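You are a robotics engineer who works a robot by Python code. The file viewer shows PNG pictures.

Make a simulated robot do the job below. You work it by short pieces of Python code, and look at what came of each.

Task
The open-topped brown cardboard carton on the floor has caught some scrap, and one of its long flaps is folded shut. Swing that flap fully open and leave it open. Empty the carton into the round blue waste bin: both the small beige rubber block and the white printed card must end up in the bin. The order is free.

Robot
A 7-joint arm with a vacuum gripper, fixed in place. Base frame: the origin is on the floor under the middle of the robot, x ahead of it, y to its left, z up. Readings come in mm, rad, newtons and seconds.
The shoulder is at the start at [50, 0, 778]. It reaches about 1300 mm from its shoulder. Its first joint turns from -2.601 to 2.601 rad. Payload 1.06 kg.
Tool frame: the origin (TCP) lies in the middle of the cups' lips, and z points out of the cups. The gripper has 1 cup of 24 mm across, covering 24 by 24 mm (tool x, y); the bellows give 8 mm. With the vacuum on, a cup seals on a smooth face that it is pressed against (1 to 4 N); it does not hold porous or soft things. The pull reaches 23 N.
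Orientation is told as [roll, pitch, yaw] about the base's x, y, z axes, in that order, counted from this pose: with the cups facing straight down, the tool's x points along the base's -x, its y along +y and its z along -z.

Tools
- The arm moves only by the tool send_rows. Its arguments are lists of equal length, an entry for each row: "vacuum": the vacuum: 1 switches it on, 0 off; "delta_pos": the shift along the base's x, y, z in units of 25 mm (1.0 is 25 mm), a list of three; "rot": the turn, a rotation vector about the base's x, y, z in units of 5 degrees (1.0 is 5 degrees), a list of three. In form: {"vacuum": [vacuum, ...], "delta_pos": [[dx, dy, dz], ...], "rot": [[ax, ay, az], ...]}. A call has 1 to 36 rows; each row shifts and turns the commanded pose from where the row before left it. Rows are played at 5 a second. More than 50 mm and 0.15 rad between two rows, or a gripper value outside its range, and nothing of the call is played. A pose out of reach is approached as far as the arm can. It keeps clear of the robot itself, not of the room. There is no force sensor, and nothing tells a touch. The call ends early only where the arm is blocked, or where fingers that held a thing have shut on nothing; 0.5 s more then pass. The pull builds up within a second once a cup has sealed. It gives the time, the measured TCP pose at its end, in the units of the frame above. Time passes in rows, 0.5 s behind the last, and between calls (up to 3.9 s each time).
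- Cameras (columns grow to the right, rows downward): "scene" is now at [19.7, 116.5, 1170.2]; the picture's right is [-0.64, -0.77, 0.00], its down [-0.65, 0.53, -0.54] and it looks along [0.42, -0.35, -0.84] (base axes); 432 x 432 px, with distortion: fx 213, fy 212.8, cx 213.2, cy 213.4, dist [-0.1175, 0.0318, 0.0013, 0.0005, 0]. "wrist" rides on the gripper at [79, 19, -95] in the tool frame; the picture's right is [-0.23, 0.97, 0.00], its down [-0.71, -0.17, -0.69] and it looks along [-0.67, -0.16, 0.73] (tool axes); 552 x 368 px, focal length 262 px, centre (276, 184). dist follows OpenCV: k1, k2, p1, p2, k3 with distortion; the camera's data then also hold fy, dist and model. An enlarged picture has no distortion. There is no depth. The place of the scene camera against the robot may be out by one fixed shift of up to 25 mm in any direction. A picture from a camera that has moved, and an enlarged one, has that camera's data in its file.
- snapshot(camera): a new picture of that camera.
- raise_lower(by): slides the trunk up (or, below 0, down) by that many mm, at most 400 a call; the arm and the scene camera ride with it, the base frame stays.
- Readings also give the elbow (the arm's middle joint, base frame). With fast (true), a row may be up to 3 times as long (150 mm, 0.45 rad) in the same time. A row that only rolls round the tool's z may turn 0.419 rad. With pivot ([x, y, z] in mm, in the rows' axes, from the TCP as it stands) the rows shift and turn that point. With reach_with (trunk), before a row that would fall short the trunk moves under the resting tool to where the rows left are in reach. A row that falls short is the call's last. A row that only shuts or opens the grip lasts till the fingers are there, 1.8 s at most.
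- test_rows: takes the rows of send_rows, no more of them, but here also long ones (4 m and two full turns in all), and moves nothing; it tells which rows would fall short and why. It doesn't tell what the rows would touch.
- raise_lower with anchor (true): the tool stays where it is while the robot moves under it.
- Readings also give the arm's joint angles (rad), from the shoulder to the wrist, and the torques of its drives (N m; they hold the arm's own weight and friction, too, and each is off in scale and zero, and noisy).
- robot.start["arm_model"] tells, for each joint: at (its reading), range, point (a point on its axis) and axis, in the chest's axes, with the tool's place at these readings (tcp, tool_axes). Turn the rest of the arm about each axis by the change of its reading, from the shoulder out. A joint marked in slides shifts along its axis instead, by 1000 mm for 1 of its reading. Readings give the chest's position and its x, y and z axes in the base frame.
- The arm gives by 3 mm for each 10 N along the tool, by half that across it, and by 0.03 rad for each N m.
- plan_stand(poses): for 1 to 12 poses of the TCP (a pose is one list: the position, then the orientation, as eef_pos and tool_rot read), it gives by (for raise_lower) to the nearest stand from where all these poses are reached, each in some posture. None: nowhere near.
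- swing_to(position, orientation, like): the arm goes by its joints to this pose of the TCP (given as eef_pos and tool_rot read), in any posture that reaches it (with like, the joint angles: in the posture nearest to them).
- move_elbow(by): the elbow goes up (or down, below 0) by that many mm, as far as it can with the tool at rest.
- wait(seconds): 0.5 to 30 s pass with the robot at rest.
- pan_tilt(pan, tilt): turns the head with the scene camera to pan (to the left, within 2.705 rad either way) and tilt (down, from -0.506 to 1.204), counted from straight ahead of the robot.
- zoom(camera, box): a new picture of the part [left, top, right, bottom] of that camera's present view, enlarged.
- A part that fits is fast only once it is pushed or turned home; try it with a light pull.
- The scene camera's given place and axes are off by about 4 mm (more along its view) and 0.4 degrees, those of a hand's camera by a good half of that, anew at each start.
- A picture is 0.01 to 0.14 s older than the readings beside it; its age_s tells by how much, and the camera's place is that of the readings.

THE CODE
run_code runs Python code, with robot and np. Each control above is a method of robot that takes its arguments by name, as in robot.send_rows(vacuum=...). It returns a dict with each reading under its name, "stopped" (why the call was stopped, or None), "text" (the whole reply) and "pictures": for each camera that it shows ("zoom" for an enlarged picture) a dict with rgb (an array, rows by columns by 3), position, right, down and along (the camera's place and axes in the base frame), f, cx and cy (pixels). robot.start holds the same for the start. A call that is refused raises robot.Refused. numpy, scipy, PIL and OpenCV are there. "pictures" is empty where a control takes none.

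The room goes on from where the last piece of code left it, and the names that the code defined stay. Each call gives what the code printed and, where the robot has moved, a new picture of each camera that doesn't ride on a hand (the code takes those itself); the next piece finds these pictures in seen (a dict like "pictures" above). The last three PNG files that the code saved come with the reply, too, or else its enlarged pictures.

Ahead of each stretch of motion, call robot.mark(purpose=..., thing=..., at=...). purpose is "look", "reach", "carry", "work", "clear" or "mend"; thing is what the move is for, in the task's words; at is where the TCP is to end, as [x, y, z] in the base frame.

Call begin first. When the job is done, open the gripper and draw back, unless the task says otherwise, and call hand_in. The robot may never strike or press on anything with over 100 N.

Request:
begin()

```text
The code runs in /workdir/runs/start0.
t: 0.0
eef_pos: [671.4, -90.9, 589.5]
tool_rot: [0.001, 0.0, 0.001]
joint angles: [0.147, 1.576, 0.089, 0.059, 0.0, -1.576, -0.147]
joint torques: [0.03, 17.61, 0.48, -0.29, 0.01, 0.06, 0.02]
elbow: [573.6, -76.2, 781.4]
trunk travel left (down, up): [-273.0, 437.0]
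chest position: [-1.0, 0.0, 778.2]
chest axes: [[1.0, 0.0004, 0.0], [-0.0004, 1.0, 0.0], [0.0, 0.0, 1.0]]
head pan, tilt: [-0.691, 0.997]
at 0 s; pictures: scene
```

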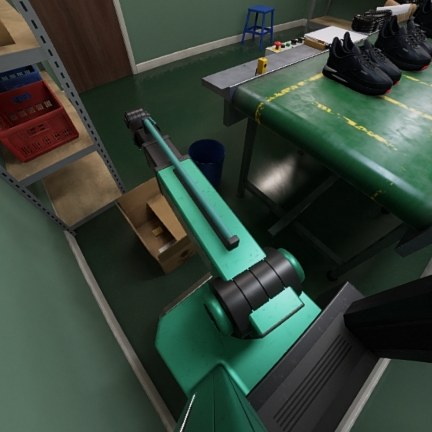

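```python
import json
from PIL import Image
print(robot.start['text'])
print(robot.start['arm_model'])
print({k:v for k,v in robot.start['pictures']['scene'].items() if k!='rgb'})
z=robot.zoom(camera='scene',box=[100,120,260,280])
print(z['text'])
w=robot.snapshot(camera='wrist')
print(w['text'])
print({k:v for k,v in w['pictures']['wrist'].items() if k!='rgb'})
Image.fromarray(z['pictures']['zoom']['rgb']).save('z.png')
Image.fromarray(w['pictures']['wrist']['rgb']).save('w.png')
```

```text
t: 0.0
eef_pos: [671.4, -90.9, 589.5]
tool_rot: [0.001, 0.0, 0.001]
joint angles: [0.147, 1.576, 0.089, 0.059, 0.0, -1.576, -0.147]
joint torques: [0.03, 17.61, 0.48, -0.29, 0.01, 0.06, 0.02]
elbow: [573.6, -76.2, 781.4]
trunk travel left (down, up): [-273.0, 437.0]
chest position: [-1.0, 0.0, 778.2]
chest axes: [[1.0, 0.0004, 0.0], [-0.0004, 1.0, 0.0], [0.0, 0.0, 1.0]]
head pan, tilt: [-0.691, 0.997]
{'at': [0.14608, 1.57656, 0.08884, 0.06021, 0.0, -1.57656, -0.14643], 'range': [[-2.56563, 2.56563], [0.66323, 2.40855], [0.0, 0.31416], [0.0, 0.31416], [-2.86234, 2.86234], [-2.00713, 2.00713], [-3.00197, 3.00197]], 'point': [[50.0, 0.0, -129.9], [50.0, 0.0, 0.1], [494.0, -65.3, 2.7], [573.3, -77.0, 3.1], [573.3, -77.0, 3.1], [672.3, -91.5, 3.7], [672.3, -91.5, -61.3]], 'axis': [[0.0, 0.0, -1.0], [-0.1455, -0.9894, 0.0], [0.9893, -0.1455, 0.0058], [0.9893, -0.1455, 0.0058], [0.9893, -0.1455, 0.0058], [-0.1455, -0.9894, 0.0], [0.0, 0.0, -1.0]], 'slides': [False, False, True, True, False, False, False], 'tcp': [672.3, -91.5, -189.3], 'tool_axes': [[-1.0, -0.0004, 0.0], [-0.0004, 1.0, 0.0], [0.0, 0.0, -1.0]]}
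{'position': array([  19.7,  116.5, 1170.2]), 'right': array([-0.6367, -0.7711,  0.    ]), 'down': array([-0.6474,  0.5346, -0.5432]), 'along': array([ 0.4189, -0.3459, -0.8396]), 'f': 213.0, 'cx': 213.2, 'cy': 213.4, 'fy': 212.8, 'dist': array([-0.1175,  0.0318,  0.0013,  0.0005,  0.    ]), 'model': 'radial', 'age_s': 0.036}
2.56 times; it has an f, cx and cy of its own
taken
{'position': array([593.3, -71.4, 683.9]), 'right': array([ 2.340e-01,  9.722e-01, -3.000e-04]), 'down': array([ 0.7083, -0.1703,  0.6851]), 'along': array([ 0.666 , -0.1605, -0.7284]), 'f': 261.6, 'cx': 276.0, 'cy': 184.0, 'age_s': 0.019}
at 0 s; pictures: z.png, w.png
```

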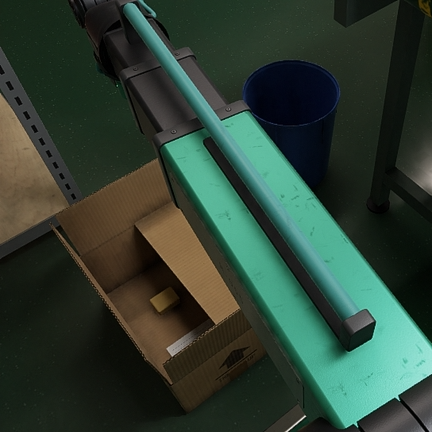

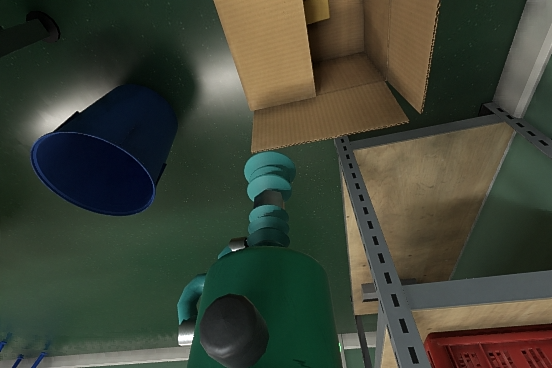

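```python
import cv2
P={}
def keep(name,pic,scale=1):
    P[name]=pic
    im=Image.fromarray(pic['rgb'])
    if scale!=1: im=im.resize((int(im.width*scale),int(im.height*scale)),Image.LANCZOS)
    im.save(name+'.png')
    print(name,pic['rgb'].shape,{k:v for k,v in pic.items() if k!='rgb'})
def zoom(name,cam,box,scale=2):
    r=robot.zoom(camera=cam,box=box); keep(name,r['pictures']['zoom'],scale)
def snap(name,cam,scale=2):
    r=robot.snapshot(camera=cam); keep(name,r['pictures'][cam],scale)
zoom('s1','scene',[110,170,215,275])
zoom('w1','wrist',[200,0,470,180])
zoom('s2','scene',[175,125,245,195])
```

```text
s1 (432, 432, 3) {'position': array([  19.7,  116.5, 1170.2]), 'right': array([-0.6367, -0.7711,  0.    ]), 'down': array([-0.6474,  0.5346, -0.5432]), 'along': array([ 0.4189, -0.3459, -0.8396]), 'f': 844.9, 'cx': 424.8, 'cy': 178.3, 'age_s': 0.036}
w1 (368, 552, 3) {'position': array([593.3, -71.4, 683.9]), 'right': array([ 2.340e-01,  9.722e-01, -3.000e-04]), 'down': array([ 0.7083, -0.1703,  0.6851]), 'along': array([ 0.666 , -0.1605, -0.7284]), 'f': 534.8, 'cx': 155.4, 'cy': 376.2, 'age_s': 0.019}
s2 (432, 432, 3) {'position': array([  19.7,  116.5, 1170.2]), 'right': array([-0.6367, -0.7711,  0.    ]), 'down': array([-0.6474,  0.5346, -0.5432]), 'along': array([ 0.4189, -0.3459, -0.8396]), 'f': 1272.1, 'cx': 235.7, 'cy': 542.2, 'age_s': 0.036}
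at 0 s; pictures: s1.png, w1.png, s2.png
```

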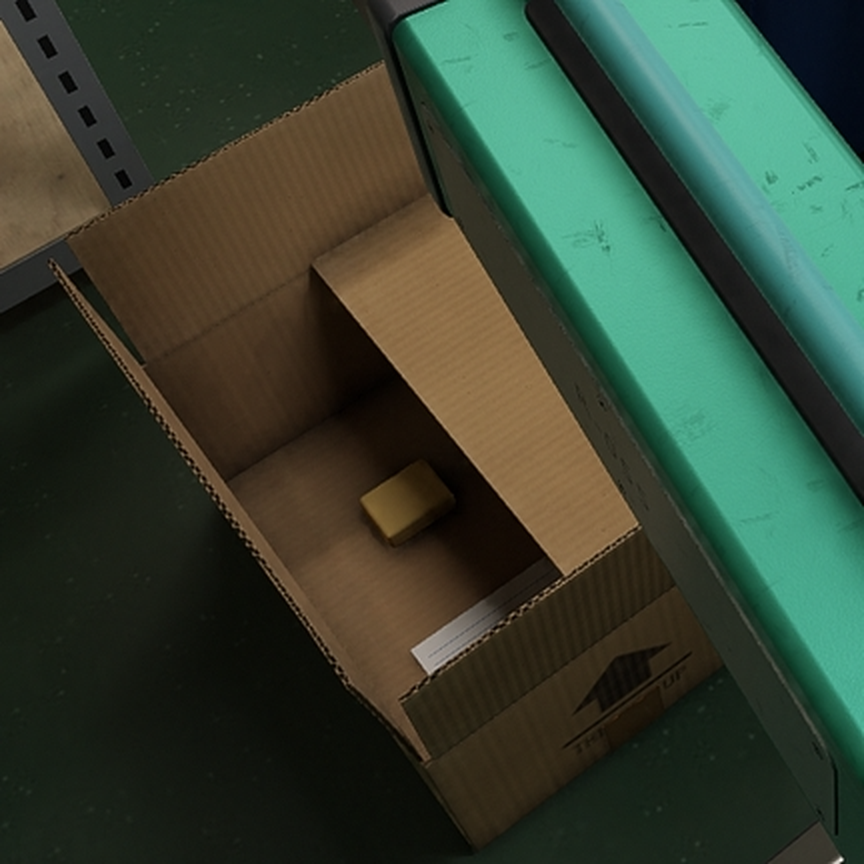

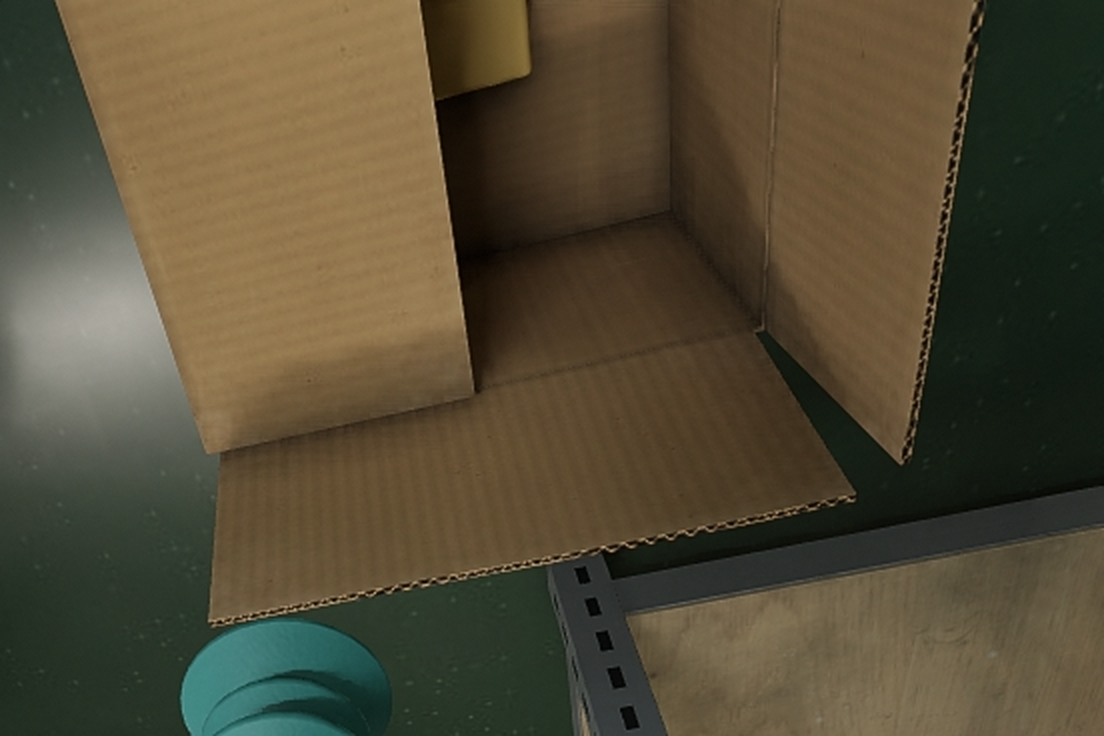

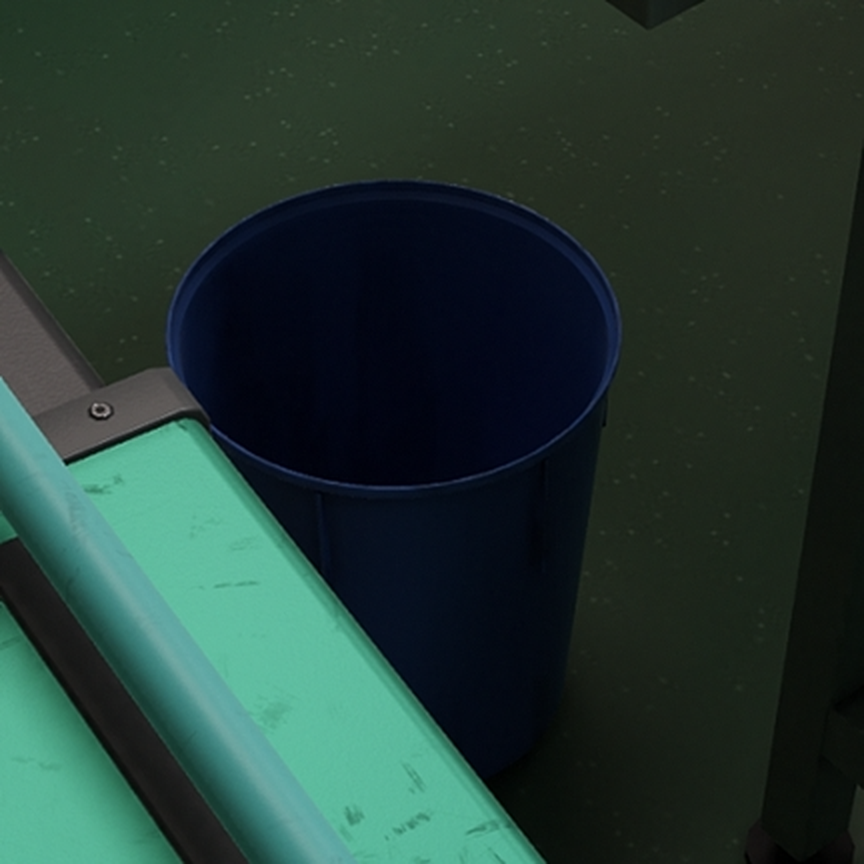

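```python
np.set_printoptions(precision=3,suppress=True,linewidth=160)
def ray(n,u,v,s=2):
    p=P[n]; u=u/s; v=v/s
    d=p['along']+p['right']*(u-p['cx'])/p['f']+p['down']*(v-p['cy'])/p['f']
    return np.array(p['position'],float),d/np.linalg.norm(d)
def tri(*rays):
    A=np.zeros((3,3));b=np.zeros(3)
    for o,d in rays:
        M=np.eye(3)-np.outer(d,d);A+=M;b+=M@o
    x=np.linalg.solve(A,b)
    return x,[float(np.round(np.linalg.norm(np.cross(x-o,d)),1)) for o,d in rays]
def onz(r,z):
    o,d=r; return o+d*(z-o[2])/d[2]
def proj(n,X,s=2):
    p=P[n]; d=np.array(X)-p['position']
    return s*np.stack([p['cx']+p['f']*(d@p['right'])/(d@p['along']),p['cy']+p['f']*(d@p['down'])/(d@p['along'])],-1)
pairs={'shut flap far free corner':((313,264),(474,394)),
'far left rim':((146,366),(759,331)),
'far flap tip left':((68,237),(855,496)),
'left flap tip far':((51,261),(905,463)),
'far left floor':((226,483),(670,211)),
'block':((361,499),(529,75))}
for k,(a,b) in pairs.items():
    print(k,tri(ray('s1',*a),ray('w1',*b)))
print('near left floor',onz(ray('s1',476,851),0))
print('far left floor',onz(ray('s1',226,483),4),onz(ray('w1',670,211),4))
zoom('w2','wrist',[10,70,235,220])
```

```text
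shut flap far free corner (array([854.77 , -47.548, 141.93 ]), [1.9, 1.9])
far left rim (array([848.418,  92.854, 150.059]), [4.8, 4.8])
far flap tip left (array([855.889,  88.769, 294.667]), [5.1, 5.1])
left flap tip far (array([844.235, 105.824, 295.67 ]), [5.3, 5.3])
far left floor (array([843.889,  90.737, -22.739]), [4.4, 4.4])
block (array([750.398,  14.053,  -8.009]), [1.4, 1.4])
near left floor [453.609  94.229   0.   ]
far left floor [821.833  88.219   4.   ] [837.408  88.061   4.   ]
w2 (368, 552, 3) {'position': array([593.3, -71.4, 683.9]), 'right': array([ 0.234,  0.972, -0.   ]), 'down': array([ 0.708, -0.17 ,  0.685]), 'along': array([ 0.666, -0.161, -0.728]), 'f': 641.7, 'cx': 652.6, 'cy': 279.7, 'age_s': 0.019}
at 0 s; pictures: w2.png
```

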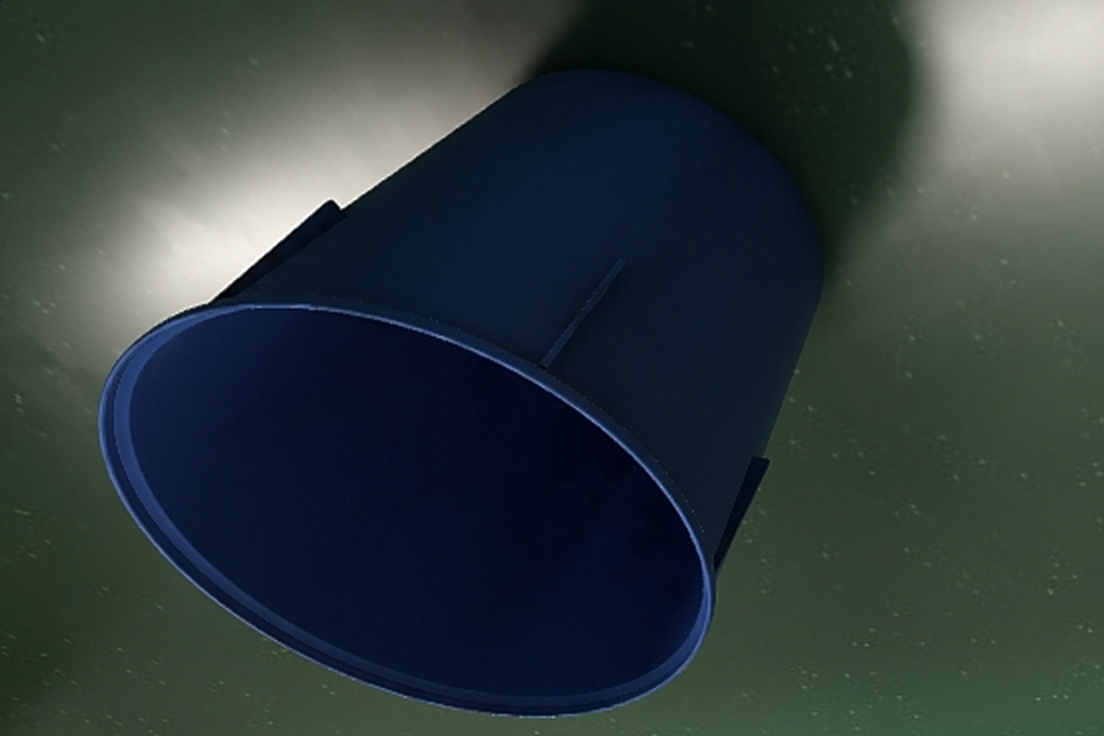

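```python
def tiles(cam,boxes):
    return [robot.zoom(camera=cam,box=b)['pictures']['zoom'] for b in boxes]
ST=tiles('scene',[[x,y,x+72,y+72] for x in range(40,300,64) for y in range(40,300,64)])
WT=tiles('wrist',[[x,y,x+138,y+92] for x in (0,138,276,414) for y in (0,92,184,276)])
def ortho(T,xr,yr,z=0,res=2,shift=np.zeros(3)):
    xs=np.arange(xr[1],xr[0],-res); ys=np.arange(yr[1],yr[0],-res)
    X,Y=np.meshgrid(xs,ys,indexing='ij'); G=np.stack([X,Y,np.full_like(X,z)],-1).astype(float)
    out=np.zeros(X.shape+(3,),np.uint8)
    for p in T:
        d=G-p['position']-shift; a=d@p['along']
        u=(p['cx']+p['f']*(d@p['right'])/a-.5).astype(np.float32); v=(p['cy']+p['f']*(d@p['down'])/a-.5).astype(np.float32)
        h,w=p['rgb'].shape[:2]
        m=(a>0)&(u>=-.5)&(v>=-.5)&(u<=w-.5)&(v<=h-.5)
        im=cv2.remap(p['rgb'],u,v,cv2.INTER_LINEAR,borderMode=cv2.BORDER_REPLICATE); out[m]=im[m]
    return out
def gam(a,g=0.6): return (255*(a/255.)**g).astype(np.uint8)
oa=ortho(ST,(300,1900),(-1100,500)); ob=ortho(WT,(300,1900),(-1100,500))
Image.fromarray(gam(oa)).save('oa.png');Image.fromarray(gam(ob)).save('ob.png')
```

```text
at 0 s; pictures: oa.png, ob.png
```

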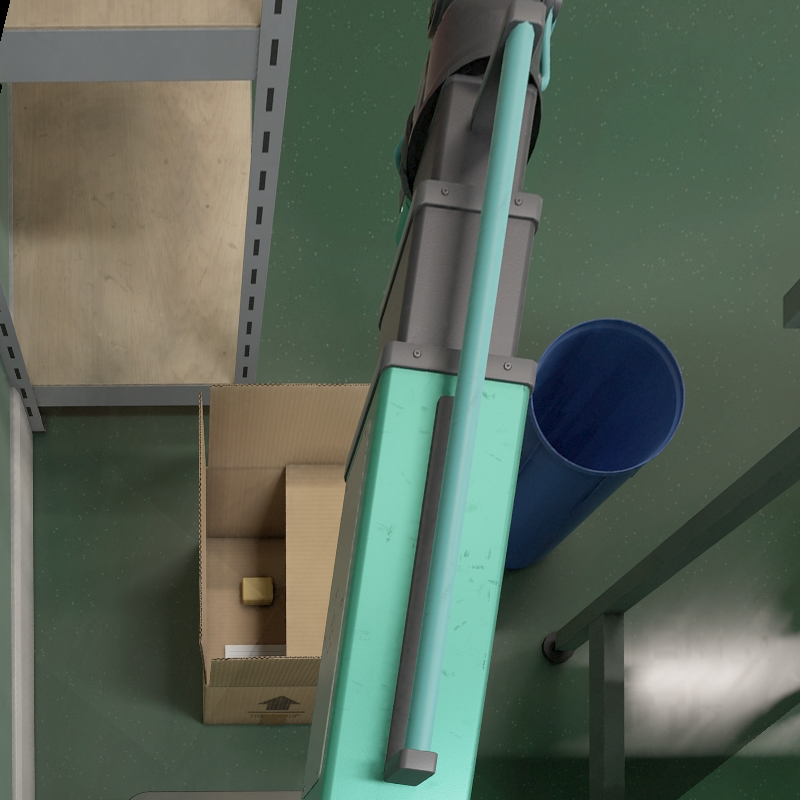

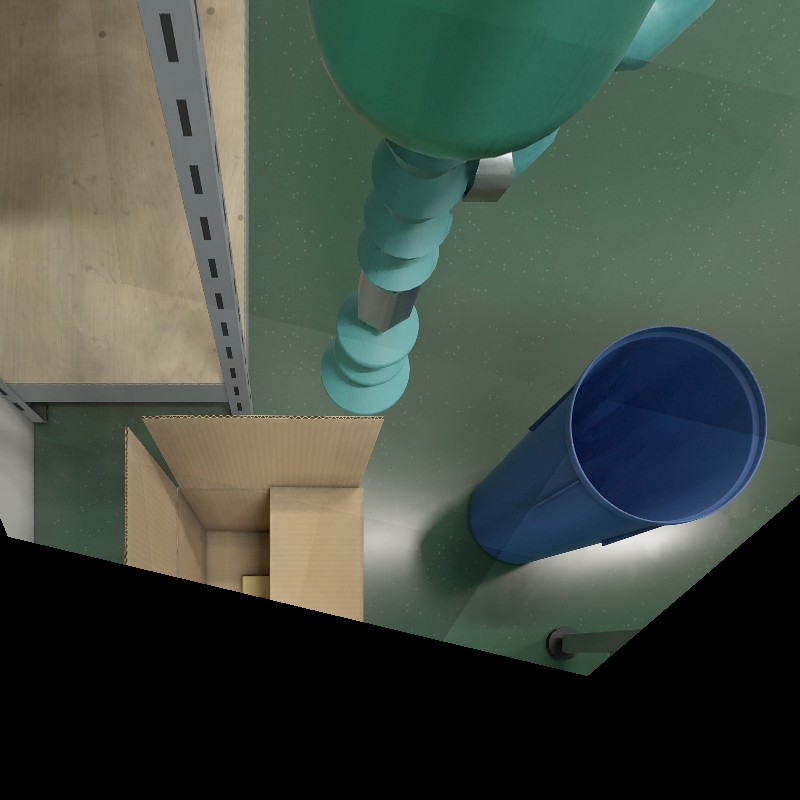

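```python
from scipy.optimize import least_squares
from scipy.spatial.transform import Rotation as Rot
def hp(a):
    g=cv2.cvtColor(a,cv2.COLOR_RGB2GRAY).astype(np.float32)
    return cv2.GaussianBlur(g,(0,0),1.0)-cv2.GaussianBlur(g,(0,0),3)
ha,hb=hp(oa),hp(ob)
M=[]
for r in range(50,700,25):
    for c in range(50,760,25):
        t=hb[r-25:r+25,c-25:c+25]
        if t.std()<0.05 or t.std()>2: continue
        s=ha[r-42:r+42,c-42:c+42]
        res=cv2.matchTemplate(s,t,cv2.TM_CCOEFF_NORMED)
        _,mx,_,l=cv2.minMaxLoc(res)
        if mx>0.55 and 0<l[0]<34 and 0<l[1]<34:
            x,y=l
            sx=.5*(res[y,x-1]-res[y,x+1])/(res[y,x-1]-2*res[y,x]+res[y,x+1]); sy=.5*(res[y-1,x]-res[y+1,x])/(res[y-1,x]-2*res[y,x]+res[y+1,x])
            M.append((1900-2*r,500-2*c,-2*(y+sy-17),-2*(x+sx-17),mx))
M=np.array(M);print(M)
```

```text
[[ 1800.     -950.      -12.726    16.934     0.731]
 [ 1800.    -1000.      -12.515    17.686     0.883]
 [ 1750.     -850.      -13.499    16.203     0.754]
 [ 1750.     -900.      -12.902    16.512     0.811]
 [ 1750.     -950.      -12.583    16.764     0.817]
 [ 1750.    -1000.      -12.37     17.416     0.841]
 [ 1700.      -50.      -11.357    -4.254     0.614]
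 [ 1700.     -150.      -18.502    11.294     0.605]
 [ 1700.     -700.      -14.216    15.279     0.656]
 [ 1700.     -750.      -14.137    15.506     0.813]
 [ 1700.     -800.      -13.74     15.896     0.871]
 [ 1700.     -850.      -13.62     16.082     0.85 ]
 [ 1700.     -900.      -12.558    16.451     0.881]
 [ 1700.     -950.      -12.284    16.537     0.879]
 [ 1700.    -1000.      -11.894    16.907     0.771]
 [ 1650.     -150.      -18.285    11.129     0.837]
 [ 1650.     -200.      -18.214    11.5       0.56 ]
 [ 1650.     -700.      -13.908    14.791     0.807]
 [ 1650.     -750.      -13.809    15.059     0.826]
 [ 1650.     -800.      -13.294    15.32      0.718]
 [ 1650.     -850.      -12.671    15.879     0.761]
 [ 1650.     -900.      -12.3      16.188     0.92 ]
 [ 1650.     -950.      -12.036    16.323     0.922]
 [ 1650.    -1000.      -11.42     16.698     0.832]
 [ 1600.     -150.      -18.146    10.533     0.887]
 [ 1600.     -700.      -13.715    14.496     0.842]
 [ 1600.     -750.      -13.134    14.728     0.787]
 [ 1600.     -800.      -12.745    15.199     0.824]
 [ 1600.     -850.      -12.486    15.549     0.891]
 [ 1600.     -900.      -12.19     15.773     0.915]
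 [ 1600.     -950.      -11.801    15.911     0.887]
 [ 1600.    -1000.      -11.136    16.504     0.815]
 [ 1550.      250.      -31.579   -30.902     0.585]
 [ 1550.     -150.      -17.889    10.304     0.87 ]
 [ 1550.     -650.      -13.839    13.691     0.687]
 [ 1550.     -700.      -13.403    14.15      0.826]
 [ 1550.     -750.      -12.919    14.293     0.797]
 [ 1550.     -800.      -12.561    15.124     0.814]
 [ 1550.     -850.      -12.356    15.41      0.878]
 [ 1550.     -900.      -11.996    15.561     0.907]
 [ 1550.     -950.      -11.333    15.729     0.864]
 [ 1550.    -1000.      -10.873    16.148     0.834]
 [ 1500.      250.      -29.531   -31.188     0.636]
 [ 1500.      200.      -27.815   -27.94      0.673]
 [ 1500.     -150.      -17.559    10.314     0.808]
 [ 1500.     -650.      -13.516    12.881     0.616]
 [ 1500.     -700.      -13.216    13.929     0.813]
 [ 1500.     -750.      -12.583    14.231     0.839]
 [ 1500.     -800.      -12.067    14.542     0.849]
 [ 1500.     -850.      -11.924    14.772     0.814]
 [ 1500.     -900.      -11.751    15.351     0.817]
 [ 1500.     -950.      -11.102    15.637     0.829]
 [ 1500.    -1000.      -10.707    15.771     0.828]
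 [ 1450.      200.      -25.525   -27.684     0.617]
 [ 1450.     -150.      -16.862     9.643     0.889]
 [ 1450.     -650.      -13.2      12.685     0.703]
 [ 1450.     -700.      -12.697    13.483     0.817]
 [ 1450.     -750.      -12.249    14.122     0.826]
 [ 1450.     -800.      -11.969    14.506     0.861]
 [ 1450.     -850.      -11.646    14.708     0.859]
 [ 1450.     -900.      -11.233    14.949     0.793]
 [ 1450.     -950.      -10.719    15.335     0.813]
 [ 1450.    -1000.      -10.248    15.708     0.89 ]
 [ 1400.      200.      -19.985   -27.693     0.628]
 [ 1400.     -100.      -17.208     9.027     0.623]
 [ 1400.     -150.      -16.857     9.602     0.888]
 [ 1400.     -650.      -12.626    13.255     0.837]
 [ 1400.     -700.      -12.376    13.361     0.869]
 [ 1400.     -750.      -12.06     13.563     0.822]
 [ 1400.     -800.      -11.545    14.189     0.864]
 [ 1400.     -850.      -11.399    14.469     0.88 ]
 [ 1400.     -900.      -10.935    14.632     0.838]
 [ 1400.     -950.      -10.419    14.928     0.851]
 [ 1400.    -1000.      -10.156    15.507     0.909]
 [ 1350.     -100.      -17.013     8.746     0.752]
 [ 1350.     -150.      -16.688     9.33      0.758]
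 [ 1350.     -650.      -12.278    12.884     0.846]
 [ 1350.     -700.      -12.106    13.218     0.858]
 [ 1350.     -750.      -11.669    13.483     0.863]
 [ 1350.     -800.      -11.262    13.904     0.889]
 [ 1350.     -850.      -11.28     14.108     0.874]
 [ 1350.     -900.      -10.794    14.434     0.827]
 [ 1350.     -950.      -10.195    14.656     0.878]
 [ 1350.    -1000.       -9.95     15.109     0.861]
 [ 1300.      250.      -13.907   -31.835     0.597]
 [ 1300.      200.      -12.629   -29.173     0.583]
 [ 1300.      150.      -13.043   -24.616     0.558]
 [ 1300.     -100.      -16.696     8.726     0.786]
 [ 1300.     -150.      -16.446     9.271     0.595]
 [ 1300.     -900.      -10.119    14.017     0.569]
 [ 1300.     -950.       -9.693    14.37      0.859]
 [ 1300.    -1000.       -9.551    14.825     0.863]
 [ 1250.      200.      -10.257   -28.968     0.671]
 [ 1250.      150.      -10.597   -25.226     0.688]
 [ 1250.     -100.      -16.182     8.323     0.774]
 [ 1200.      250.       -6.623   -32.788     0.595]
 [ 1200.      200.       -6.143   -29.311     0.7  ]
 [ 1200.      150.       -5.649   -25.737     0.682]
 [ 1000.      350.      -17.634     3.874     0.56 ]
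 [  950.      350.      -17.445     3.731     0.722]
 [  900.      350.      -17.051     3.408     0.79 ]
 [  850.       50.      -13.871   -31.04      0.614]
 [  650.     -600.       -9.562     9.517     0.573]]
at 0 s; pictures: none, as the robot has not moved
```

```python
G=M[(M[:,3]>0)&(M[:,4]>0.56)]
So=np.array(P['s1']['position']);Wo=np.array(P['w1']['position'])
def corr(r,sh,rv): return r[0]+sh,Rot.from_rotvec(rv).apply(r[1])
def un(v): return v/np.linalg.norm(v,axis=-1,keepdims=True)
dw=un(np.c_[G[:,:2],np.zeros(len(G))]-Wo); ds=un(np.c_[G[:,:2]+G[:,2:4],np.zeros(len(G))]-So)
def f(x):
    out=[]
    o,d=corr((So,ds),x[0:3],x[3:6]); a=o-d*(o[2]/d[:,2:3])
    o,d=corr((Wo,dw),x[6:9],x[9:12]); b=o-d*(o[2]/d[:,2:3])
    out+=list(((a-b)[:,:2]/0.5).ravel())
    for k,(a,b) in pairs.items():
        if k=='block':continue
        r1=corr(ray('s1',*a),x[0:3],x[3:6]);r2=corr(ray('w1',*b),x[6:9],x[9:12])
        out.append((r1[0]-r2[0])@un(np.cross(r1[1],r2[1]))/1.5)
    out+=list(x[0:3]/13)+list(x[3:6]/0.005)+list(x[6:9]/2)+list(x[9:12]/0.003)
    return np.array(out)
s=least_squares(f,np.zeros(12),x_scale=[1]*3+[.001]*3+[1]*3+[.001]*3,loss='soft_l1');CX=s.x;print(CX[:3],CX[3:6]*57.3,CX[6:9],CX[9:]*57.3,np.std(s.fun))
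def sr(n,u,v,s=2): return corr(ray(n,u,v,s),CX[:3],CX[3:6])
def wr0(n,u,v,s=2): return corr(ray(n,u,v,s),CX[6:9],CX[9:12])
for k,(a,b) in pairs.items():
    print(k,tri(sr('s1',*a),wr0('w1',*b)))
print('near left floor',onz(sr('s1',476,851),0))
```

```text
[11.825 -3.863 11.295] [ 0.175  0.227 -0.253] [-0.208  0.088 -0.289] [0.068 0.15  0.073] 0.4394335236873344
shut flap far free corner (array([833.555, -47.471, 183.37 ]), [0.6, 0.6])
far left rim (array([835.02 ,  86.97 , 179.735]), [1.3, 1.3])
far flap tip left (array([843.369,  82.676, 318.009]), [0.2, 0.2])
left flap tip far (array([833.166,  99.378, 317.806]), [0.3, 0.3])
far left floor (array([830.932,  85.762,  11.445]), [1.9, 1.9])
block (array([741.284,  11.859,  24.833]), [0.4, 0.4])
near left floor [464.189  91.873   0.   ]
at 0 s; pictures: none, as the robot has not moved
```

```python
for z in (175,180,185):
    print(z,'hinge far',onz(wr0('w1',206,455),z),'hinge mid',onz(wr0('w1',58,0),z),'free mid',onz(wr0('w1',422,0),z),'free far',onz(wr0('w1',474,394),z))
    print('   free near(s)',onz(sr('s1',563,575),z),'near left rim',onz(sr('s1',429,765),z),'near rim r',onz(sr('s1',675,587),z))
print('far flap tip right',onz(wr0('w1',210,624),318))
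print('near flap tip',onz(sr('s1',401,699),318),onz(sr('s1',638,527),318),'left flap near tip',onz(sr('s1',347,685),318))
print('card',onz(sr('s1',411,652),4),onz(sr('s1',546,558),4),onz(sr('s1',428,676),4))
for z in (20,25,30): print('block top',[onz(sr('s1',*p),z) for p in [(360,499),(423,458),(453,497),(389,540)]])
print('block bottom',onz(sr('s1',393,548),4),onz(sr('s1',456,505),4))
rs=[(168,340),(200,255),(290,199),(400,181),(500,198),(590,263),(621,340),(590,412),(500,468),(390,488),(290,474)]
rw=[(99,420),(130,347),(215,305),(300,304),(450,336),(600,413),(690,515),(714,600),(670,680),(530,716),(380,688),(230,611),(130,505)]
def f(x):
    return [np.linalg.norm(onz(sr('s2',*p),x[2])[:2]-x[:2])-x[3] for p in rs]+[np.linalg.norm(onz(wr0('w2',*p),x[2])[:2]-x[:2])-x[3] for p in rw]
s=least_squares(f,[850,-520,300,110]);print('bin',s.x,np.std(s.fun));BIN=s.x
zoom('s3','scene',[115,100,175,160])
zoom('w3','wrist',[120,140,462,368])
zoom('s4','scene',[140,215,190,265])
```

```text
175 hinge far [ 838.476 -185.577  175.   ] hinge mid [ 639.139 -184.263  175.   ] free mid [672.418 -45.247 175.   ] free far [837.971 -46.587 175.   ]
   free near(s) [515.973 -47.592 175.   ] near left rim [463.005  88.17  175.   ] near rim r [462.276 -98.68  175.   ]
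180 hinge far [ 836.063 -184.454  180.   ] hinge mid [ 638.687 -183.152  180.   ] free mid [671.638 -45.503 180.   ] free far [835.564 -46.83  180.   ]
   free near(s) [513.566 -46.796 180.   ] near left rim [460.862  88.291 180.   ] near rim r [460.136 -97.63  180.   ]
185 hinge far [ 833.651 -183.33   185.   ] hinge mid [ 638.234 -182.042  185.   ] free mid [670.858 -45.76  185.   ] free far [833.157 -47.073 185.   ]
   free near(s) [511.159 -46.    185.   ] near left rim [458.718  88.413 185.   ] near rim r [457.996 -96.581 185.   ]
far flap tip right [ 843.822 -174.83   318.   ]
near flap tip [442.453  83.626 318.   ] [444.588 -74.76  318.   ] left flap near tip [467.926 101.801 318.   ]
card [618.72   47.875   4.   ] [618.488 -72.941   4.   ] [594.468  48.31    4.   ]
block top [array([744.517,  11.717,  20.   ]), array([744.344, -45.198,  20.   ]), array([699.916, -44.553,  20.   ]), array([699.759,  13.047,  20.   ])]
block top [array([741.448,  12.151,  25.   ]), array([741.275, -44.518,  25.   ]), array([697.039, -43.876,  25.   ]), array([696.883,  13.476,  25.   ])]
block top [array([738.378,  12.585,  30.   ]), array([738.207, -43.839,  30.   ]), array([694.162, -43.199,  30.   ]), array([694.006,  13.904,  30.   ])]
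block bottom [701.083  12.916   4.   ] [701.621 -44.688   4.   ]
bin [ 869.224 -531.265  268.973  119.182] 1.1358649954411555
s3 (432, 432, 3) {'position': array([  19.7,  116.5, 1170.2]), 'right': array([-0.637, -0.771,  0.   ]), 'down': array([-0.647,  0.535, -0.543]), 'along': array([ 0.419, -0.346, -0.84 ]), 'f': 1382.9, 'cx': 679.9, 'cy': 783.4, 'age_s': 0.036}
w3 (368, 552, 3) {'position': array([593.3, -71.4, 683.9]), 'right': array([ 0.234,  0.972, -0.   ]), 'down': array([ 0.708, -0.17 ,  0.685]), 'along': array([ 0.666, -0.161, -0.728]), 'f': 422.2, 'cx': 251.8, 'cy': 71.0, 'age_s': 0.019}
s4 (432, 432, 3) {'position': array([  19.7,  116.5, 1170.2]), 'right': array([-0.637, -0.771,  0.   ]), 'down': array([-0.647,  0.535, -0.543]), 'along': array([ 0.419, -0.346, -0.84 ]), 'f': 1786.4, 'cx': 627.0, 'cy': -11.9, 'age_s': 0.036}
at 0 s; pictures: s3.png, w3.png, s4.png
```

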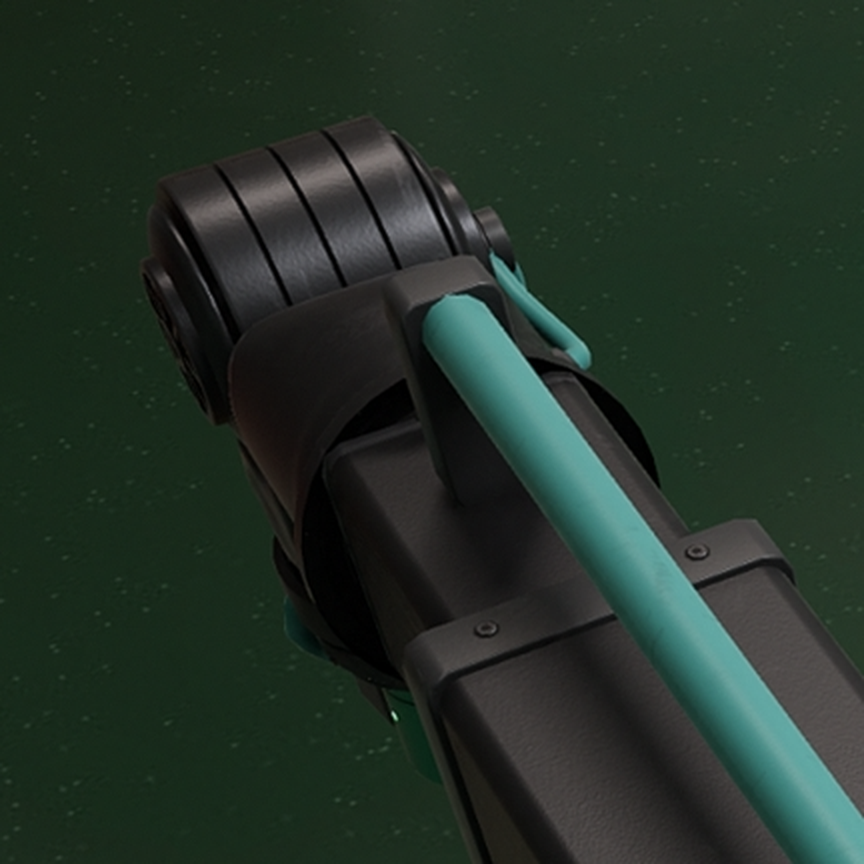

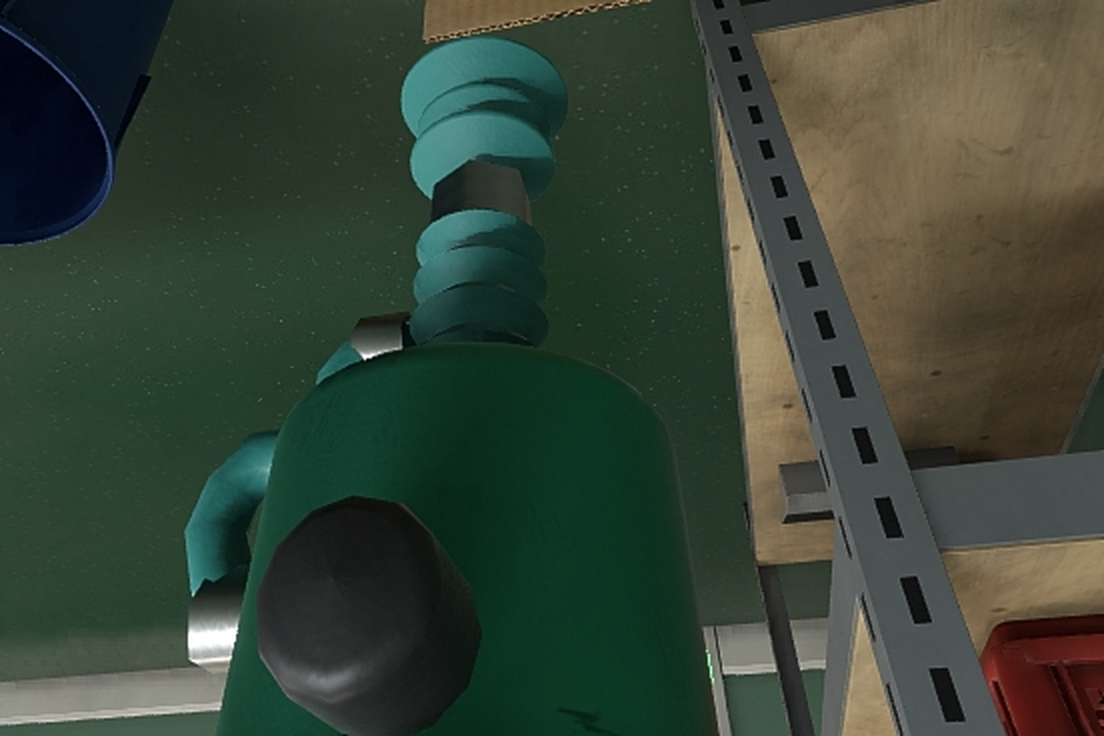

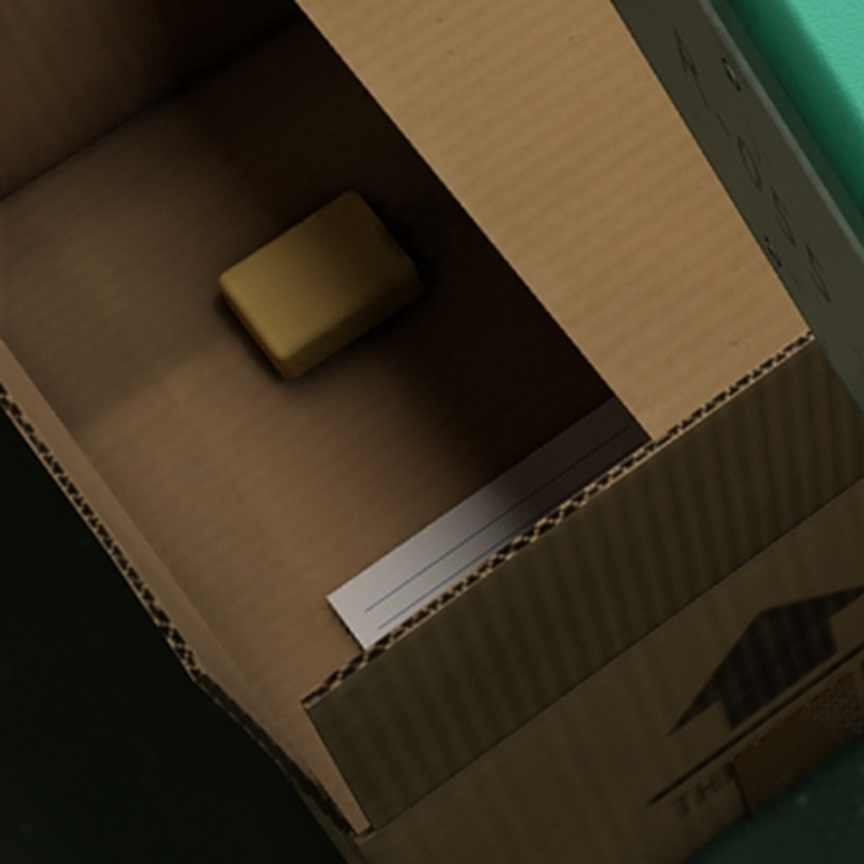

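```python
zoom('s5','scene',[185,40,385,240])
snap('s0','scene',2)
snap('w0','wrist',2)
Image.fromarray(gam(P['s5']['rgb'])).resize((864,864),Image.LANCZOS).save('s5.png')
```

```text
s5 (432, 432, 3) {'position': array([  19.7,  116.5, 1170.2]), 'right': array([-0.637, -0.771,  0.   ]), 'down': array([-0.647,  0.535, -0.543]), 'along': array([ 0.419, -0.346, -0.84 ]), 'f': 411.4, 'cx': 59.5, 'cy': 377.0, 'age_s': 0.036}
s0 (432, 432, 3) {'position': array([  19.7,  116.5, 1170.2]), 'right': array([-0.637, -0.771,  0.   ]), 'down': array([-0.647,  0.535, -0.543]), 'along': array([ 0.419, -0.346, -0.84 ]), 'f': 213.0, 'cx': 213.2, 'cy': 213.4, 'fy': 212.8, 'dist': array([-0.117,  0.032,  0.001,  0.001,  0.   ]), 'model': 'radial', 'age_s': 0.036}
w0 (368, 552, 3) {'position': array([593.3, -71.4, 683.9]), 'right': array([ 0.234,  0.972, -0.   ]), 'down': array([ 0.708, -0.17 ,  0.685]), 'along': array([ 0.666, -0.161, -0.728]), 'f': 261.6, 'cx': 276.0, 'cy': 184.0, 'age_s': 0.019}
at 0 s; pictures: s0.png, w0.png, s5.png
```

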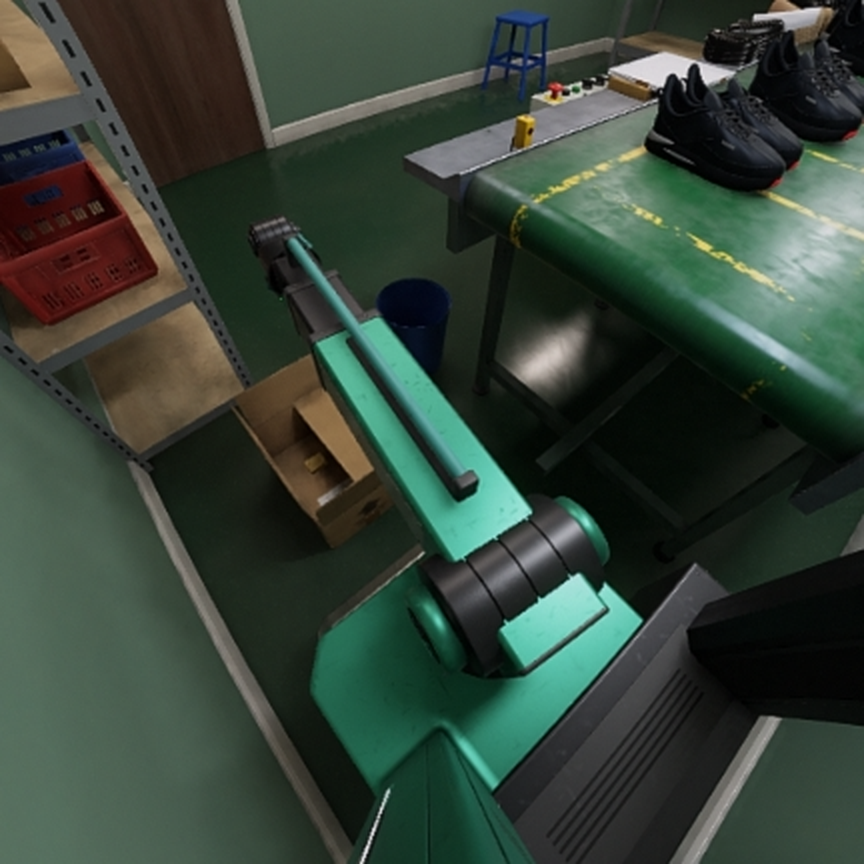

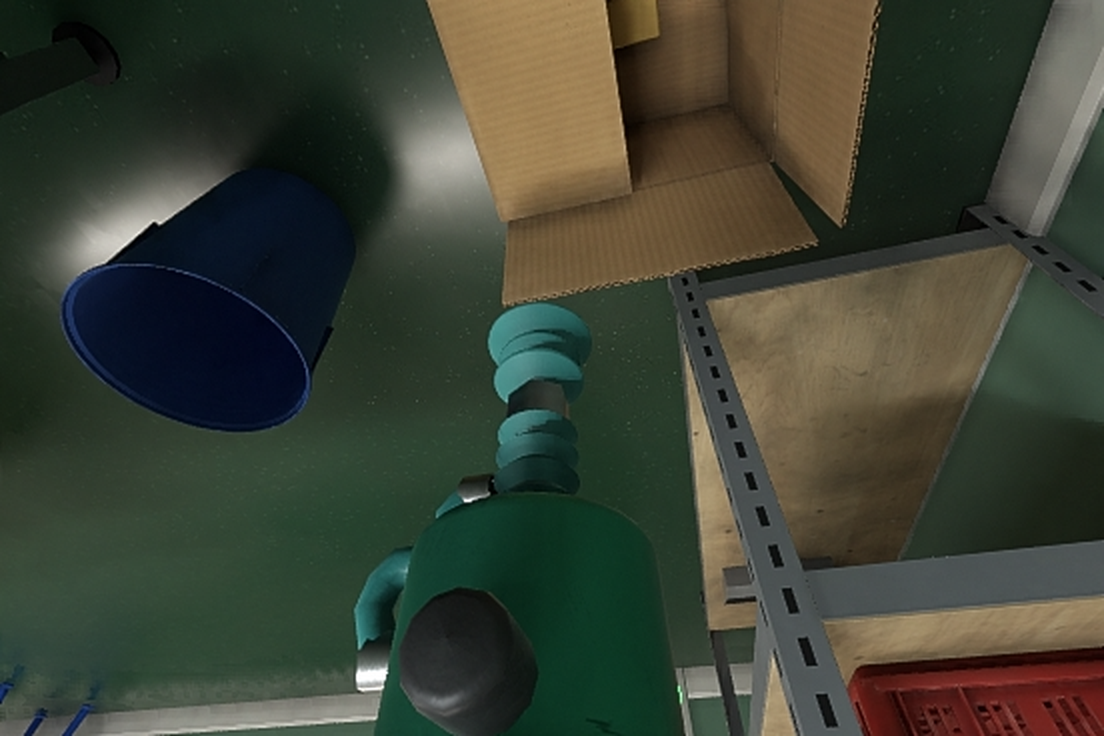

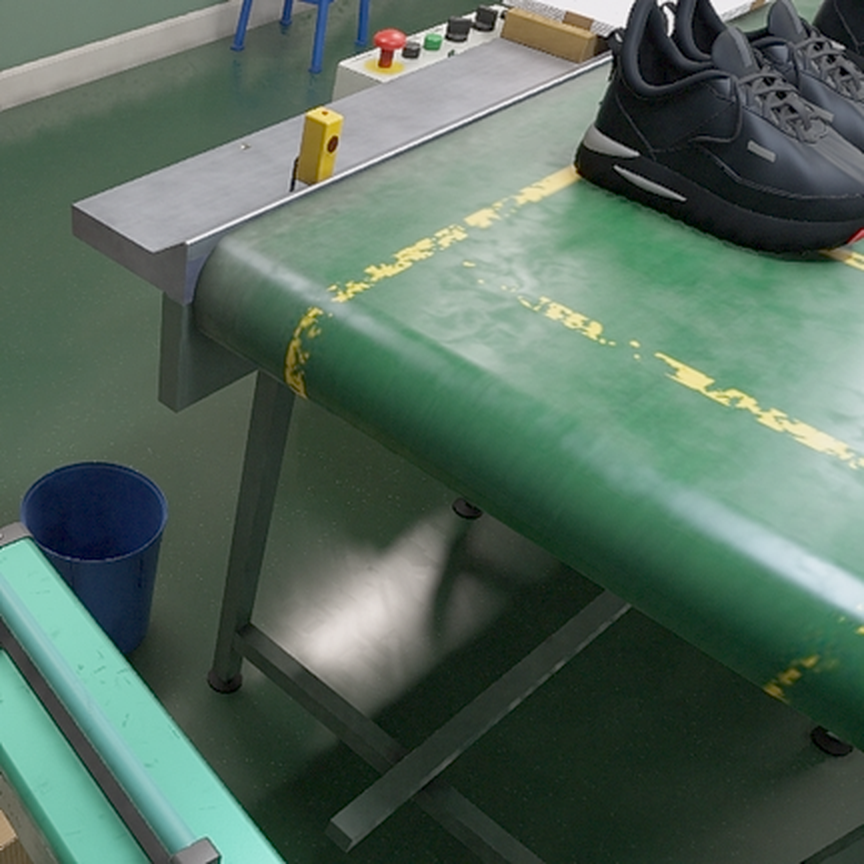

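```python
def onax(r,i,val):
    o,d=r; return o+d*(val-o[i])/d[i]
print('feet',onz(sr('s5',225,680),8),onz(sr('s5',468,508),8),onz(sr('s5',832,740),8))
for x in (560,595,615,635):
    a=onax(sr('s5',176,411),0,x); b=onax(sr('s5',186,243),0,x)
    print(x,'frame bottom',a,'top',b,'ledge corner',onax(sr('s5',72,204),1,b[1]),onax(sr('s5',72,234),1,b[1]),'frame outer',onax(sr('s5',160,401),1,a[1]),'leg top',onax(sr('s5',275,380),0,x))
```

```text
feet [ 607.747 -615.625    8.   ] [  610.492 -1321.275     8.   ] [ -151.093 -1324.456     8.   ]
560 frame bottom [ 560.    -402.325  671.102] top [ 560.    -401.104  830.341] ledge corner [ 717.289 -401.104  807.228] [ 719.403 -401.104  780.042] frame outer [ 584.226 -402.325  669.623] leg top [ 560.    -550.049  643.631]
595 frame bottom [ 595.   -436.43  637.3 ] top [ 595.    -435.128  807.085] ledge corner [ 762.706 -435.128  782.441] [ 764.96  -435.128  753.455] frame outer [ 620.831 -436.43   635.723] leg top [ 595.    -593.937  608.009]
615 frame bottom [ 615.    -455.919  617.984] top [ 615.    -454.57   793.795] ledge corner [ 788.658 -454.57   768.277] [ 790.992 -454.57   738.262] frame outer [ 641.747 -455.919  616.351] leg top [ 615.    -619.016  587.654]
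635 frame bottom [ 635.    -475.407  598.669] top [ 635.    -474.013  780.506] ledge corner [ 814.611 -474.013  754.113] [ 817.025 -474.013  723.069] frame outer [ 662.664 -475.407  596.98 ] leg top [ 635.    -644.095  567.299]
at 0 s; pictures: none, as the robot has not moved
```

```python
R0=np.diag([-1.,1,-1])
S={'p':np.array(robot.start['eef_pos'],float),'R':Rot.from_euler('xyz',robot.start['tool_rot'])}
def rows(path,vac):
    p,R=S['p'],S['R'];dp=[];dr=[]
    for q,Q in path:
        dp.append(((np.array(q)-p)/25).tolist()); dr.append((np.degrees((Q*R.inv()).as_rotvec())/5).tolist()); p,R=np.array(q,float),Q
    v=list(vac) if hasattr(vac,'__len__') else [vac]*len(dp)
    return dict(vacuum=v,delta_pos=dp,rot=dr)
def go(path,vac):
    global last
    last=robot.send_rows(**rows(path,vac)); print(last['text'])
    if last['stopped']:
        print('STOPPED',last['stopped']); S['p']=np.array(last['eef_pos'],float); S['R']=Rot.from_euler('xyz',last['tool_rot'])
    else: S['p'],S['R']=np.array(path[-1][0],float),path[-1][1]
    return last
def ease(n): 
    t=np.arange(1,n+1)/n; return 0.25*t+0.75*(3*t**2-2*t**3)
def line(q,Q,n,p=None,R=None):
    p=S['p'] if p is None else np.array(p,float); R=S['R'] if R is None else R
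    rv=(Q*R.inv()).as_rotvec()
    return [(p+(np.array(q)-p)*t,Rot.from_rotvec(rv*t)*R) for t in ease(n)]
I=Rot.identity()
robot.mark(purpose='reach',thing='shut long flap of the carton',at=[670,-78,181])
r=robot.raise_lower(by=100,anchor=True);print(r['text'])
S['p']=np.array(r['eef_pos'],float); S['R']=Rot.from_euler('xyz',r['tool_rot'])
go(line([670,-78,235],I,12),0)
snap('w4','wrist')
zoom('s6','scene',[110,170,225,285])
```

```text
t: 2.0
eef_pos: [673.0, -91.4, 587.3]
tool_rot: [0.001, 0.0, 0.001]
joint angles: [0.147, 1.421, 0.093, 0.065, 0.0, -1.421, -0.147]
joint torques: [0.15, 17.97, -4.99, -3.96, -0.02, -0.06, -0.03]
elbow: [574.0, -77.0, 797.3]
trunk travel left (down, up): [-373.0, 337.0]
chest position: [0.9, 0.0, 875.4]
chest axes: [[1.0, 0.0, 0.0], [0.0, 1.0, 0.0], [0.0, 0.0, 1.0]]
head pan, tilt: [-0.691, 0.997]
t: 4.9
eef_pos: [668.7, -78.2, 235.5]
tool_rot: [0.001, 0.0, 0.001]
joint angles: [0.126, 0.949, 0.157, 0.131, 0.0, -0.949, -0.127]
joint torques: [-0.09, 17.61, -19.27, -15.36, -0.01, 0.1, 0.0]
elbow: [587.9, -69.9, 488.8]
joints allow a turn about the tool's z of: [3.142, -2.793]
trunk travel left (down, up): [-373.0, 337.0]
chest position: [0.9, 0.0, 875.3]
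chest axes: [[1.0, 0.0, 0.0], [0.0, 1.0, 0.0], [0.0, 0.0, 1.0]]
head pan, tilt: [-0.691, 0.997]
w4 (368, 552, 3) {'position': array([588.6, -59.6, 331.3]), 'right': array([0.234, 0.972, 0.   ]), 'down': array([ 0.708, -0.171,  0.686]), 'along': array([ 0.667, -0.16 , -0.728]), 'f': 261.6, 'cx': 276.0, 'cy': 184.0, 'age_s': 0.035}
s6 (432, 432, 3) {'position': array([  19.8,  116.5, 1268.2]), 'right': array([-0.637, -0.771,  0.   ]), 'down': array([-0.647,  0.535, -0.543]), 'along': array([ 0.419, -0.346, -0.84 ]), 'f': 770.1, 'cx': 388.5, 'cy': 162.5, 'age_s': 0.018}
at 5 s; pictures: scene, w4.png, s6.png
```

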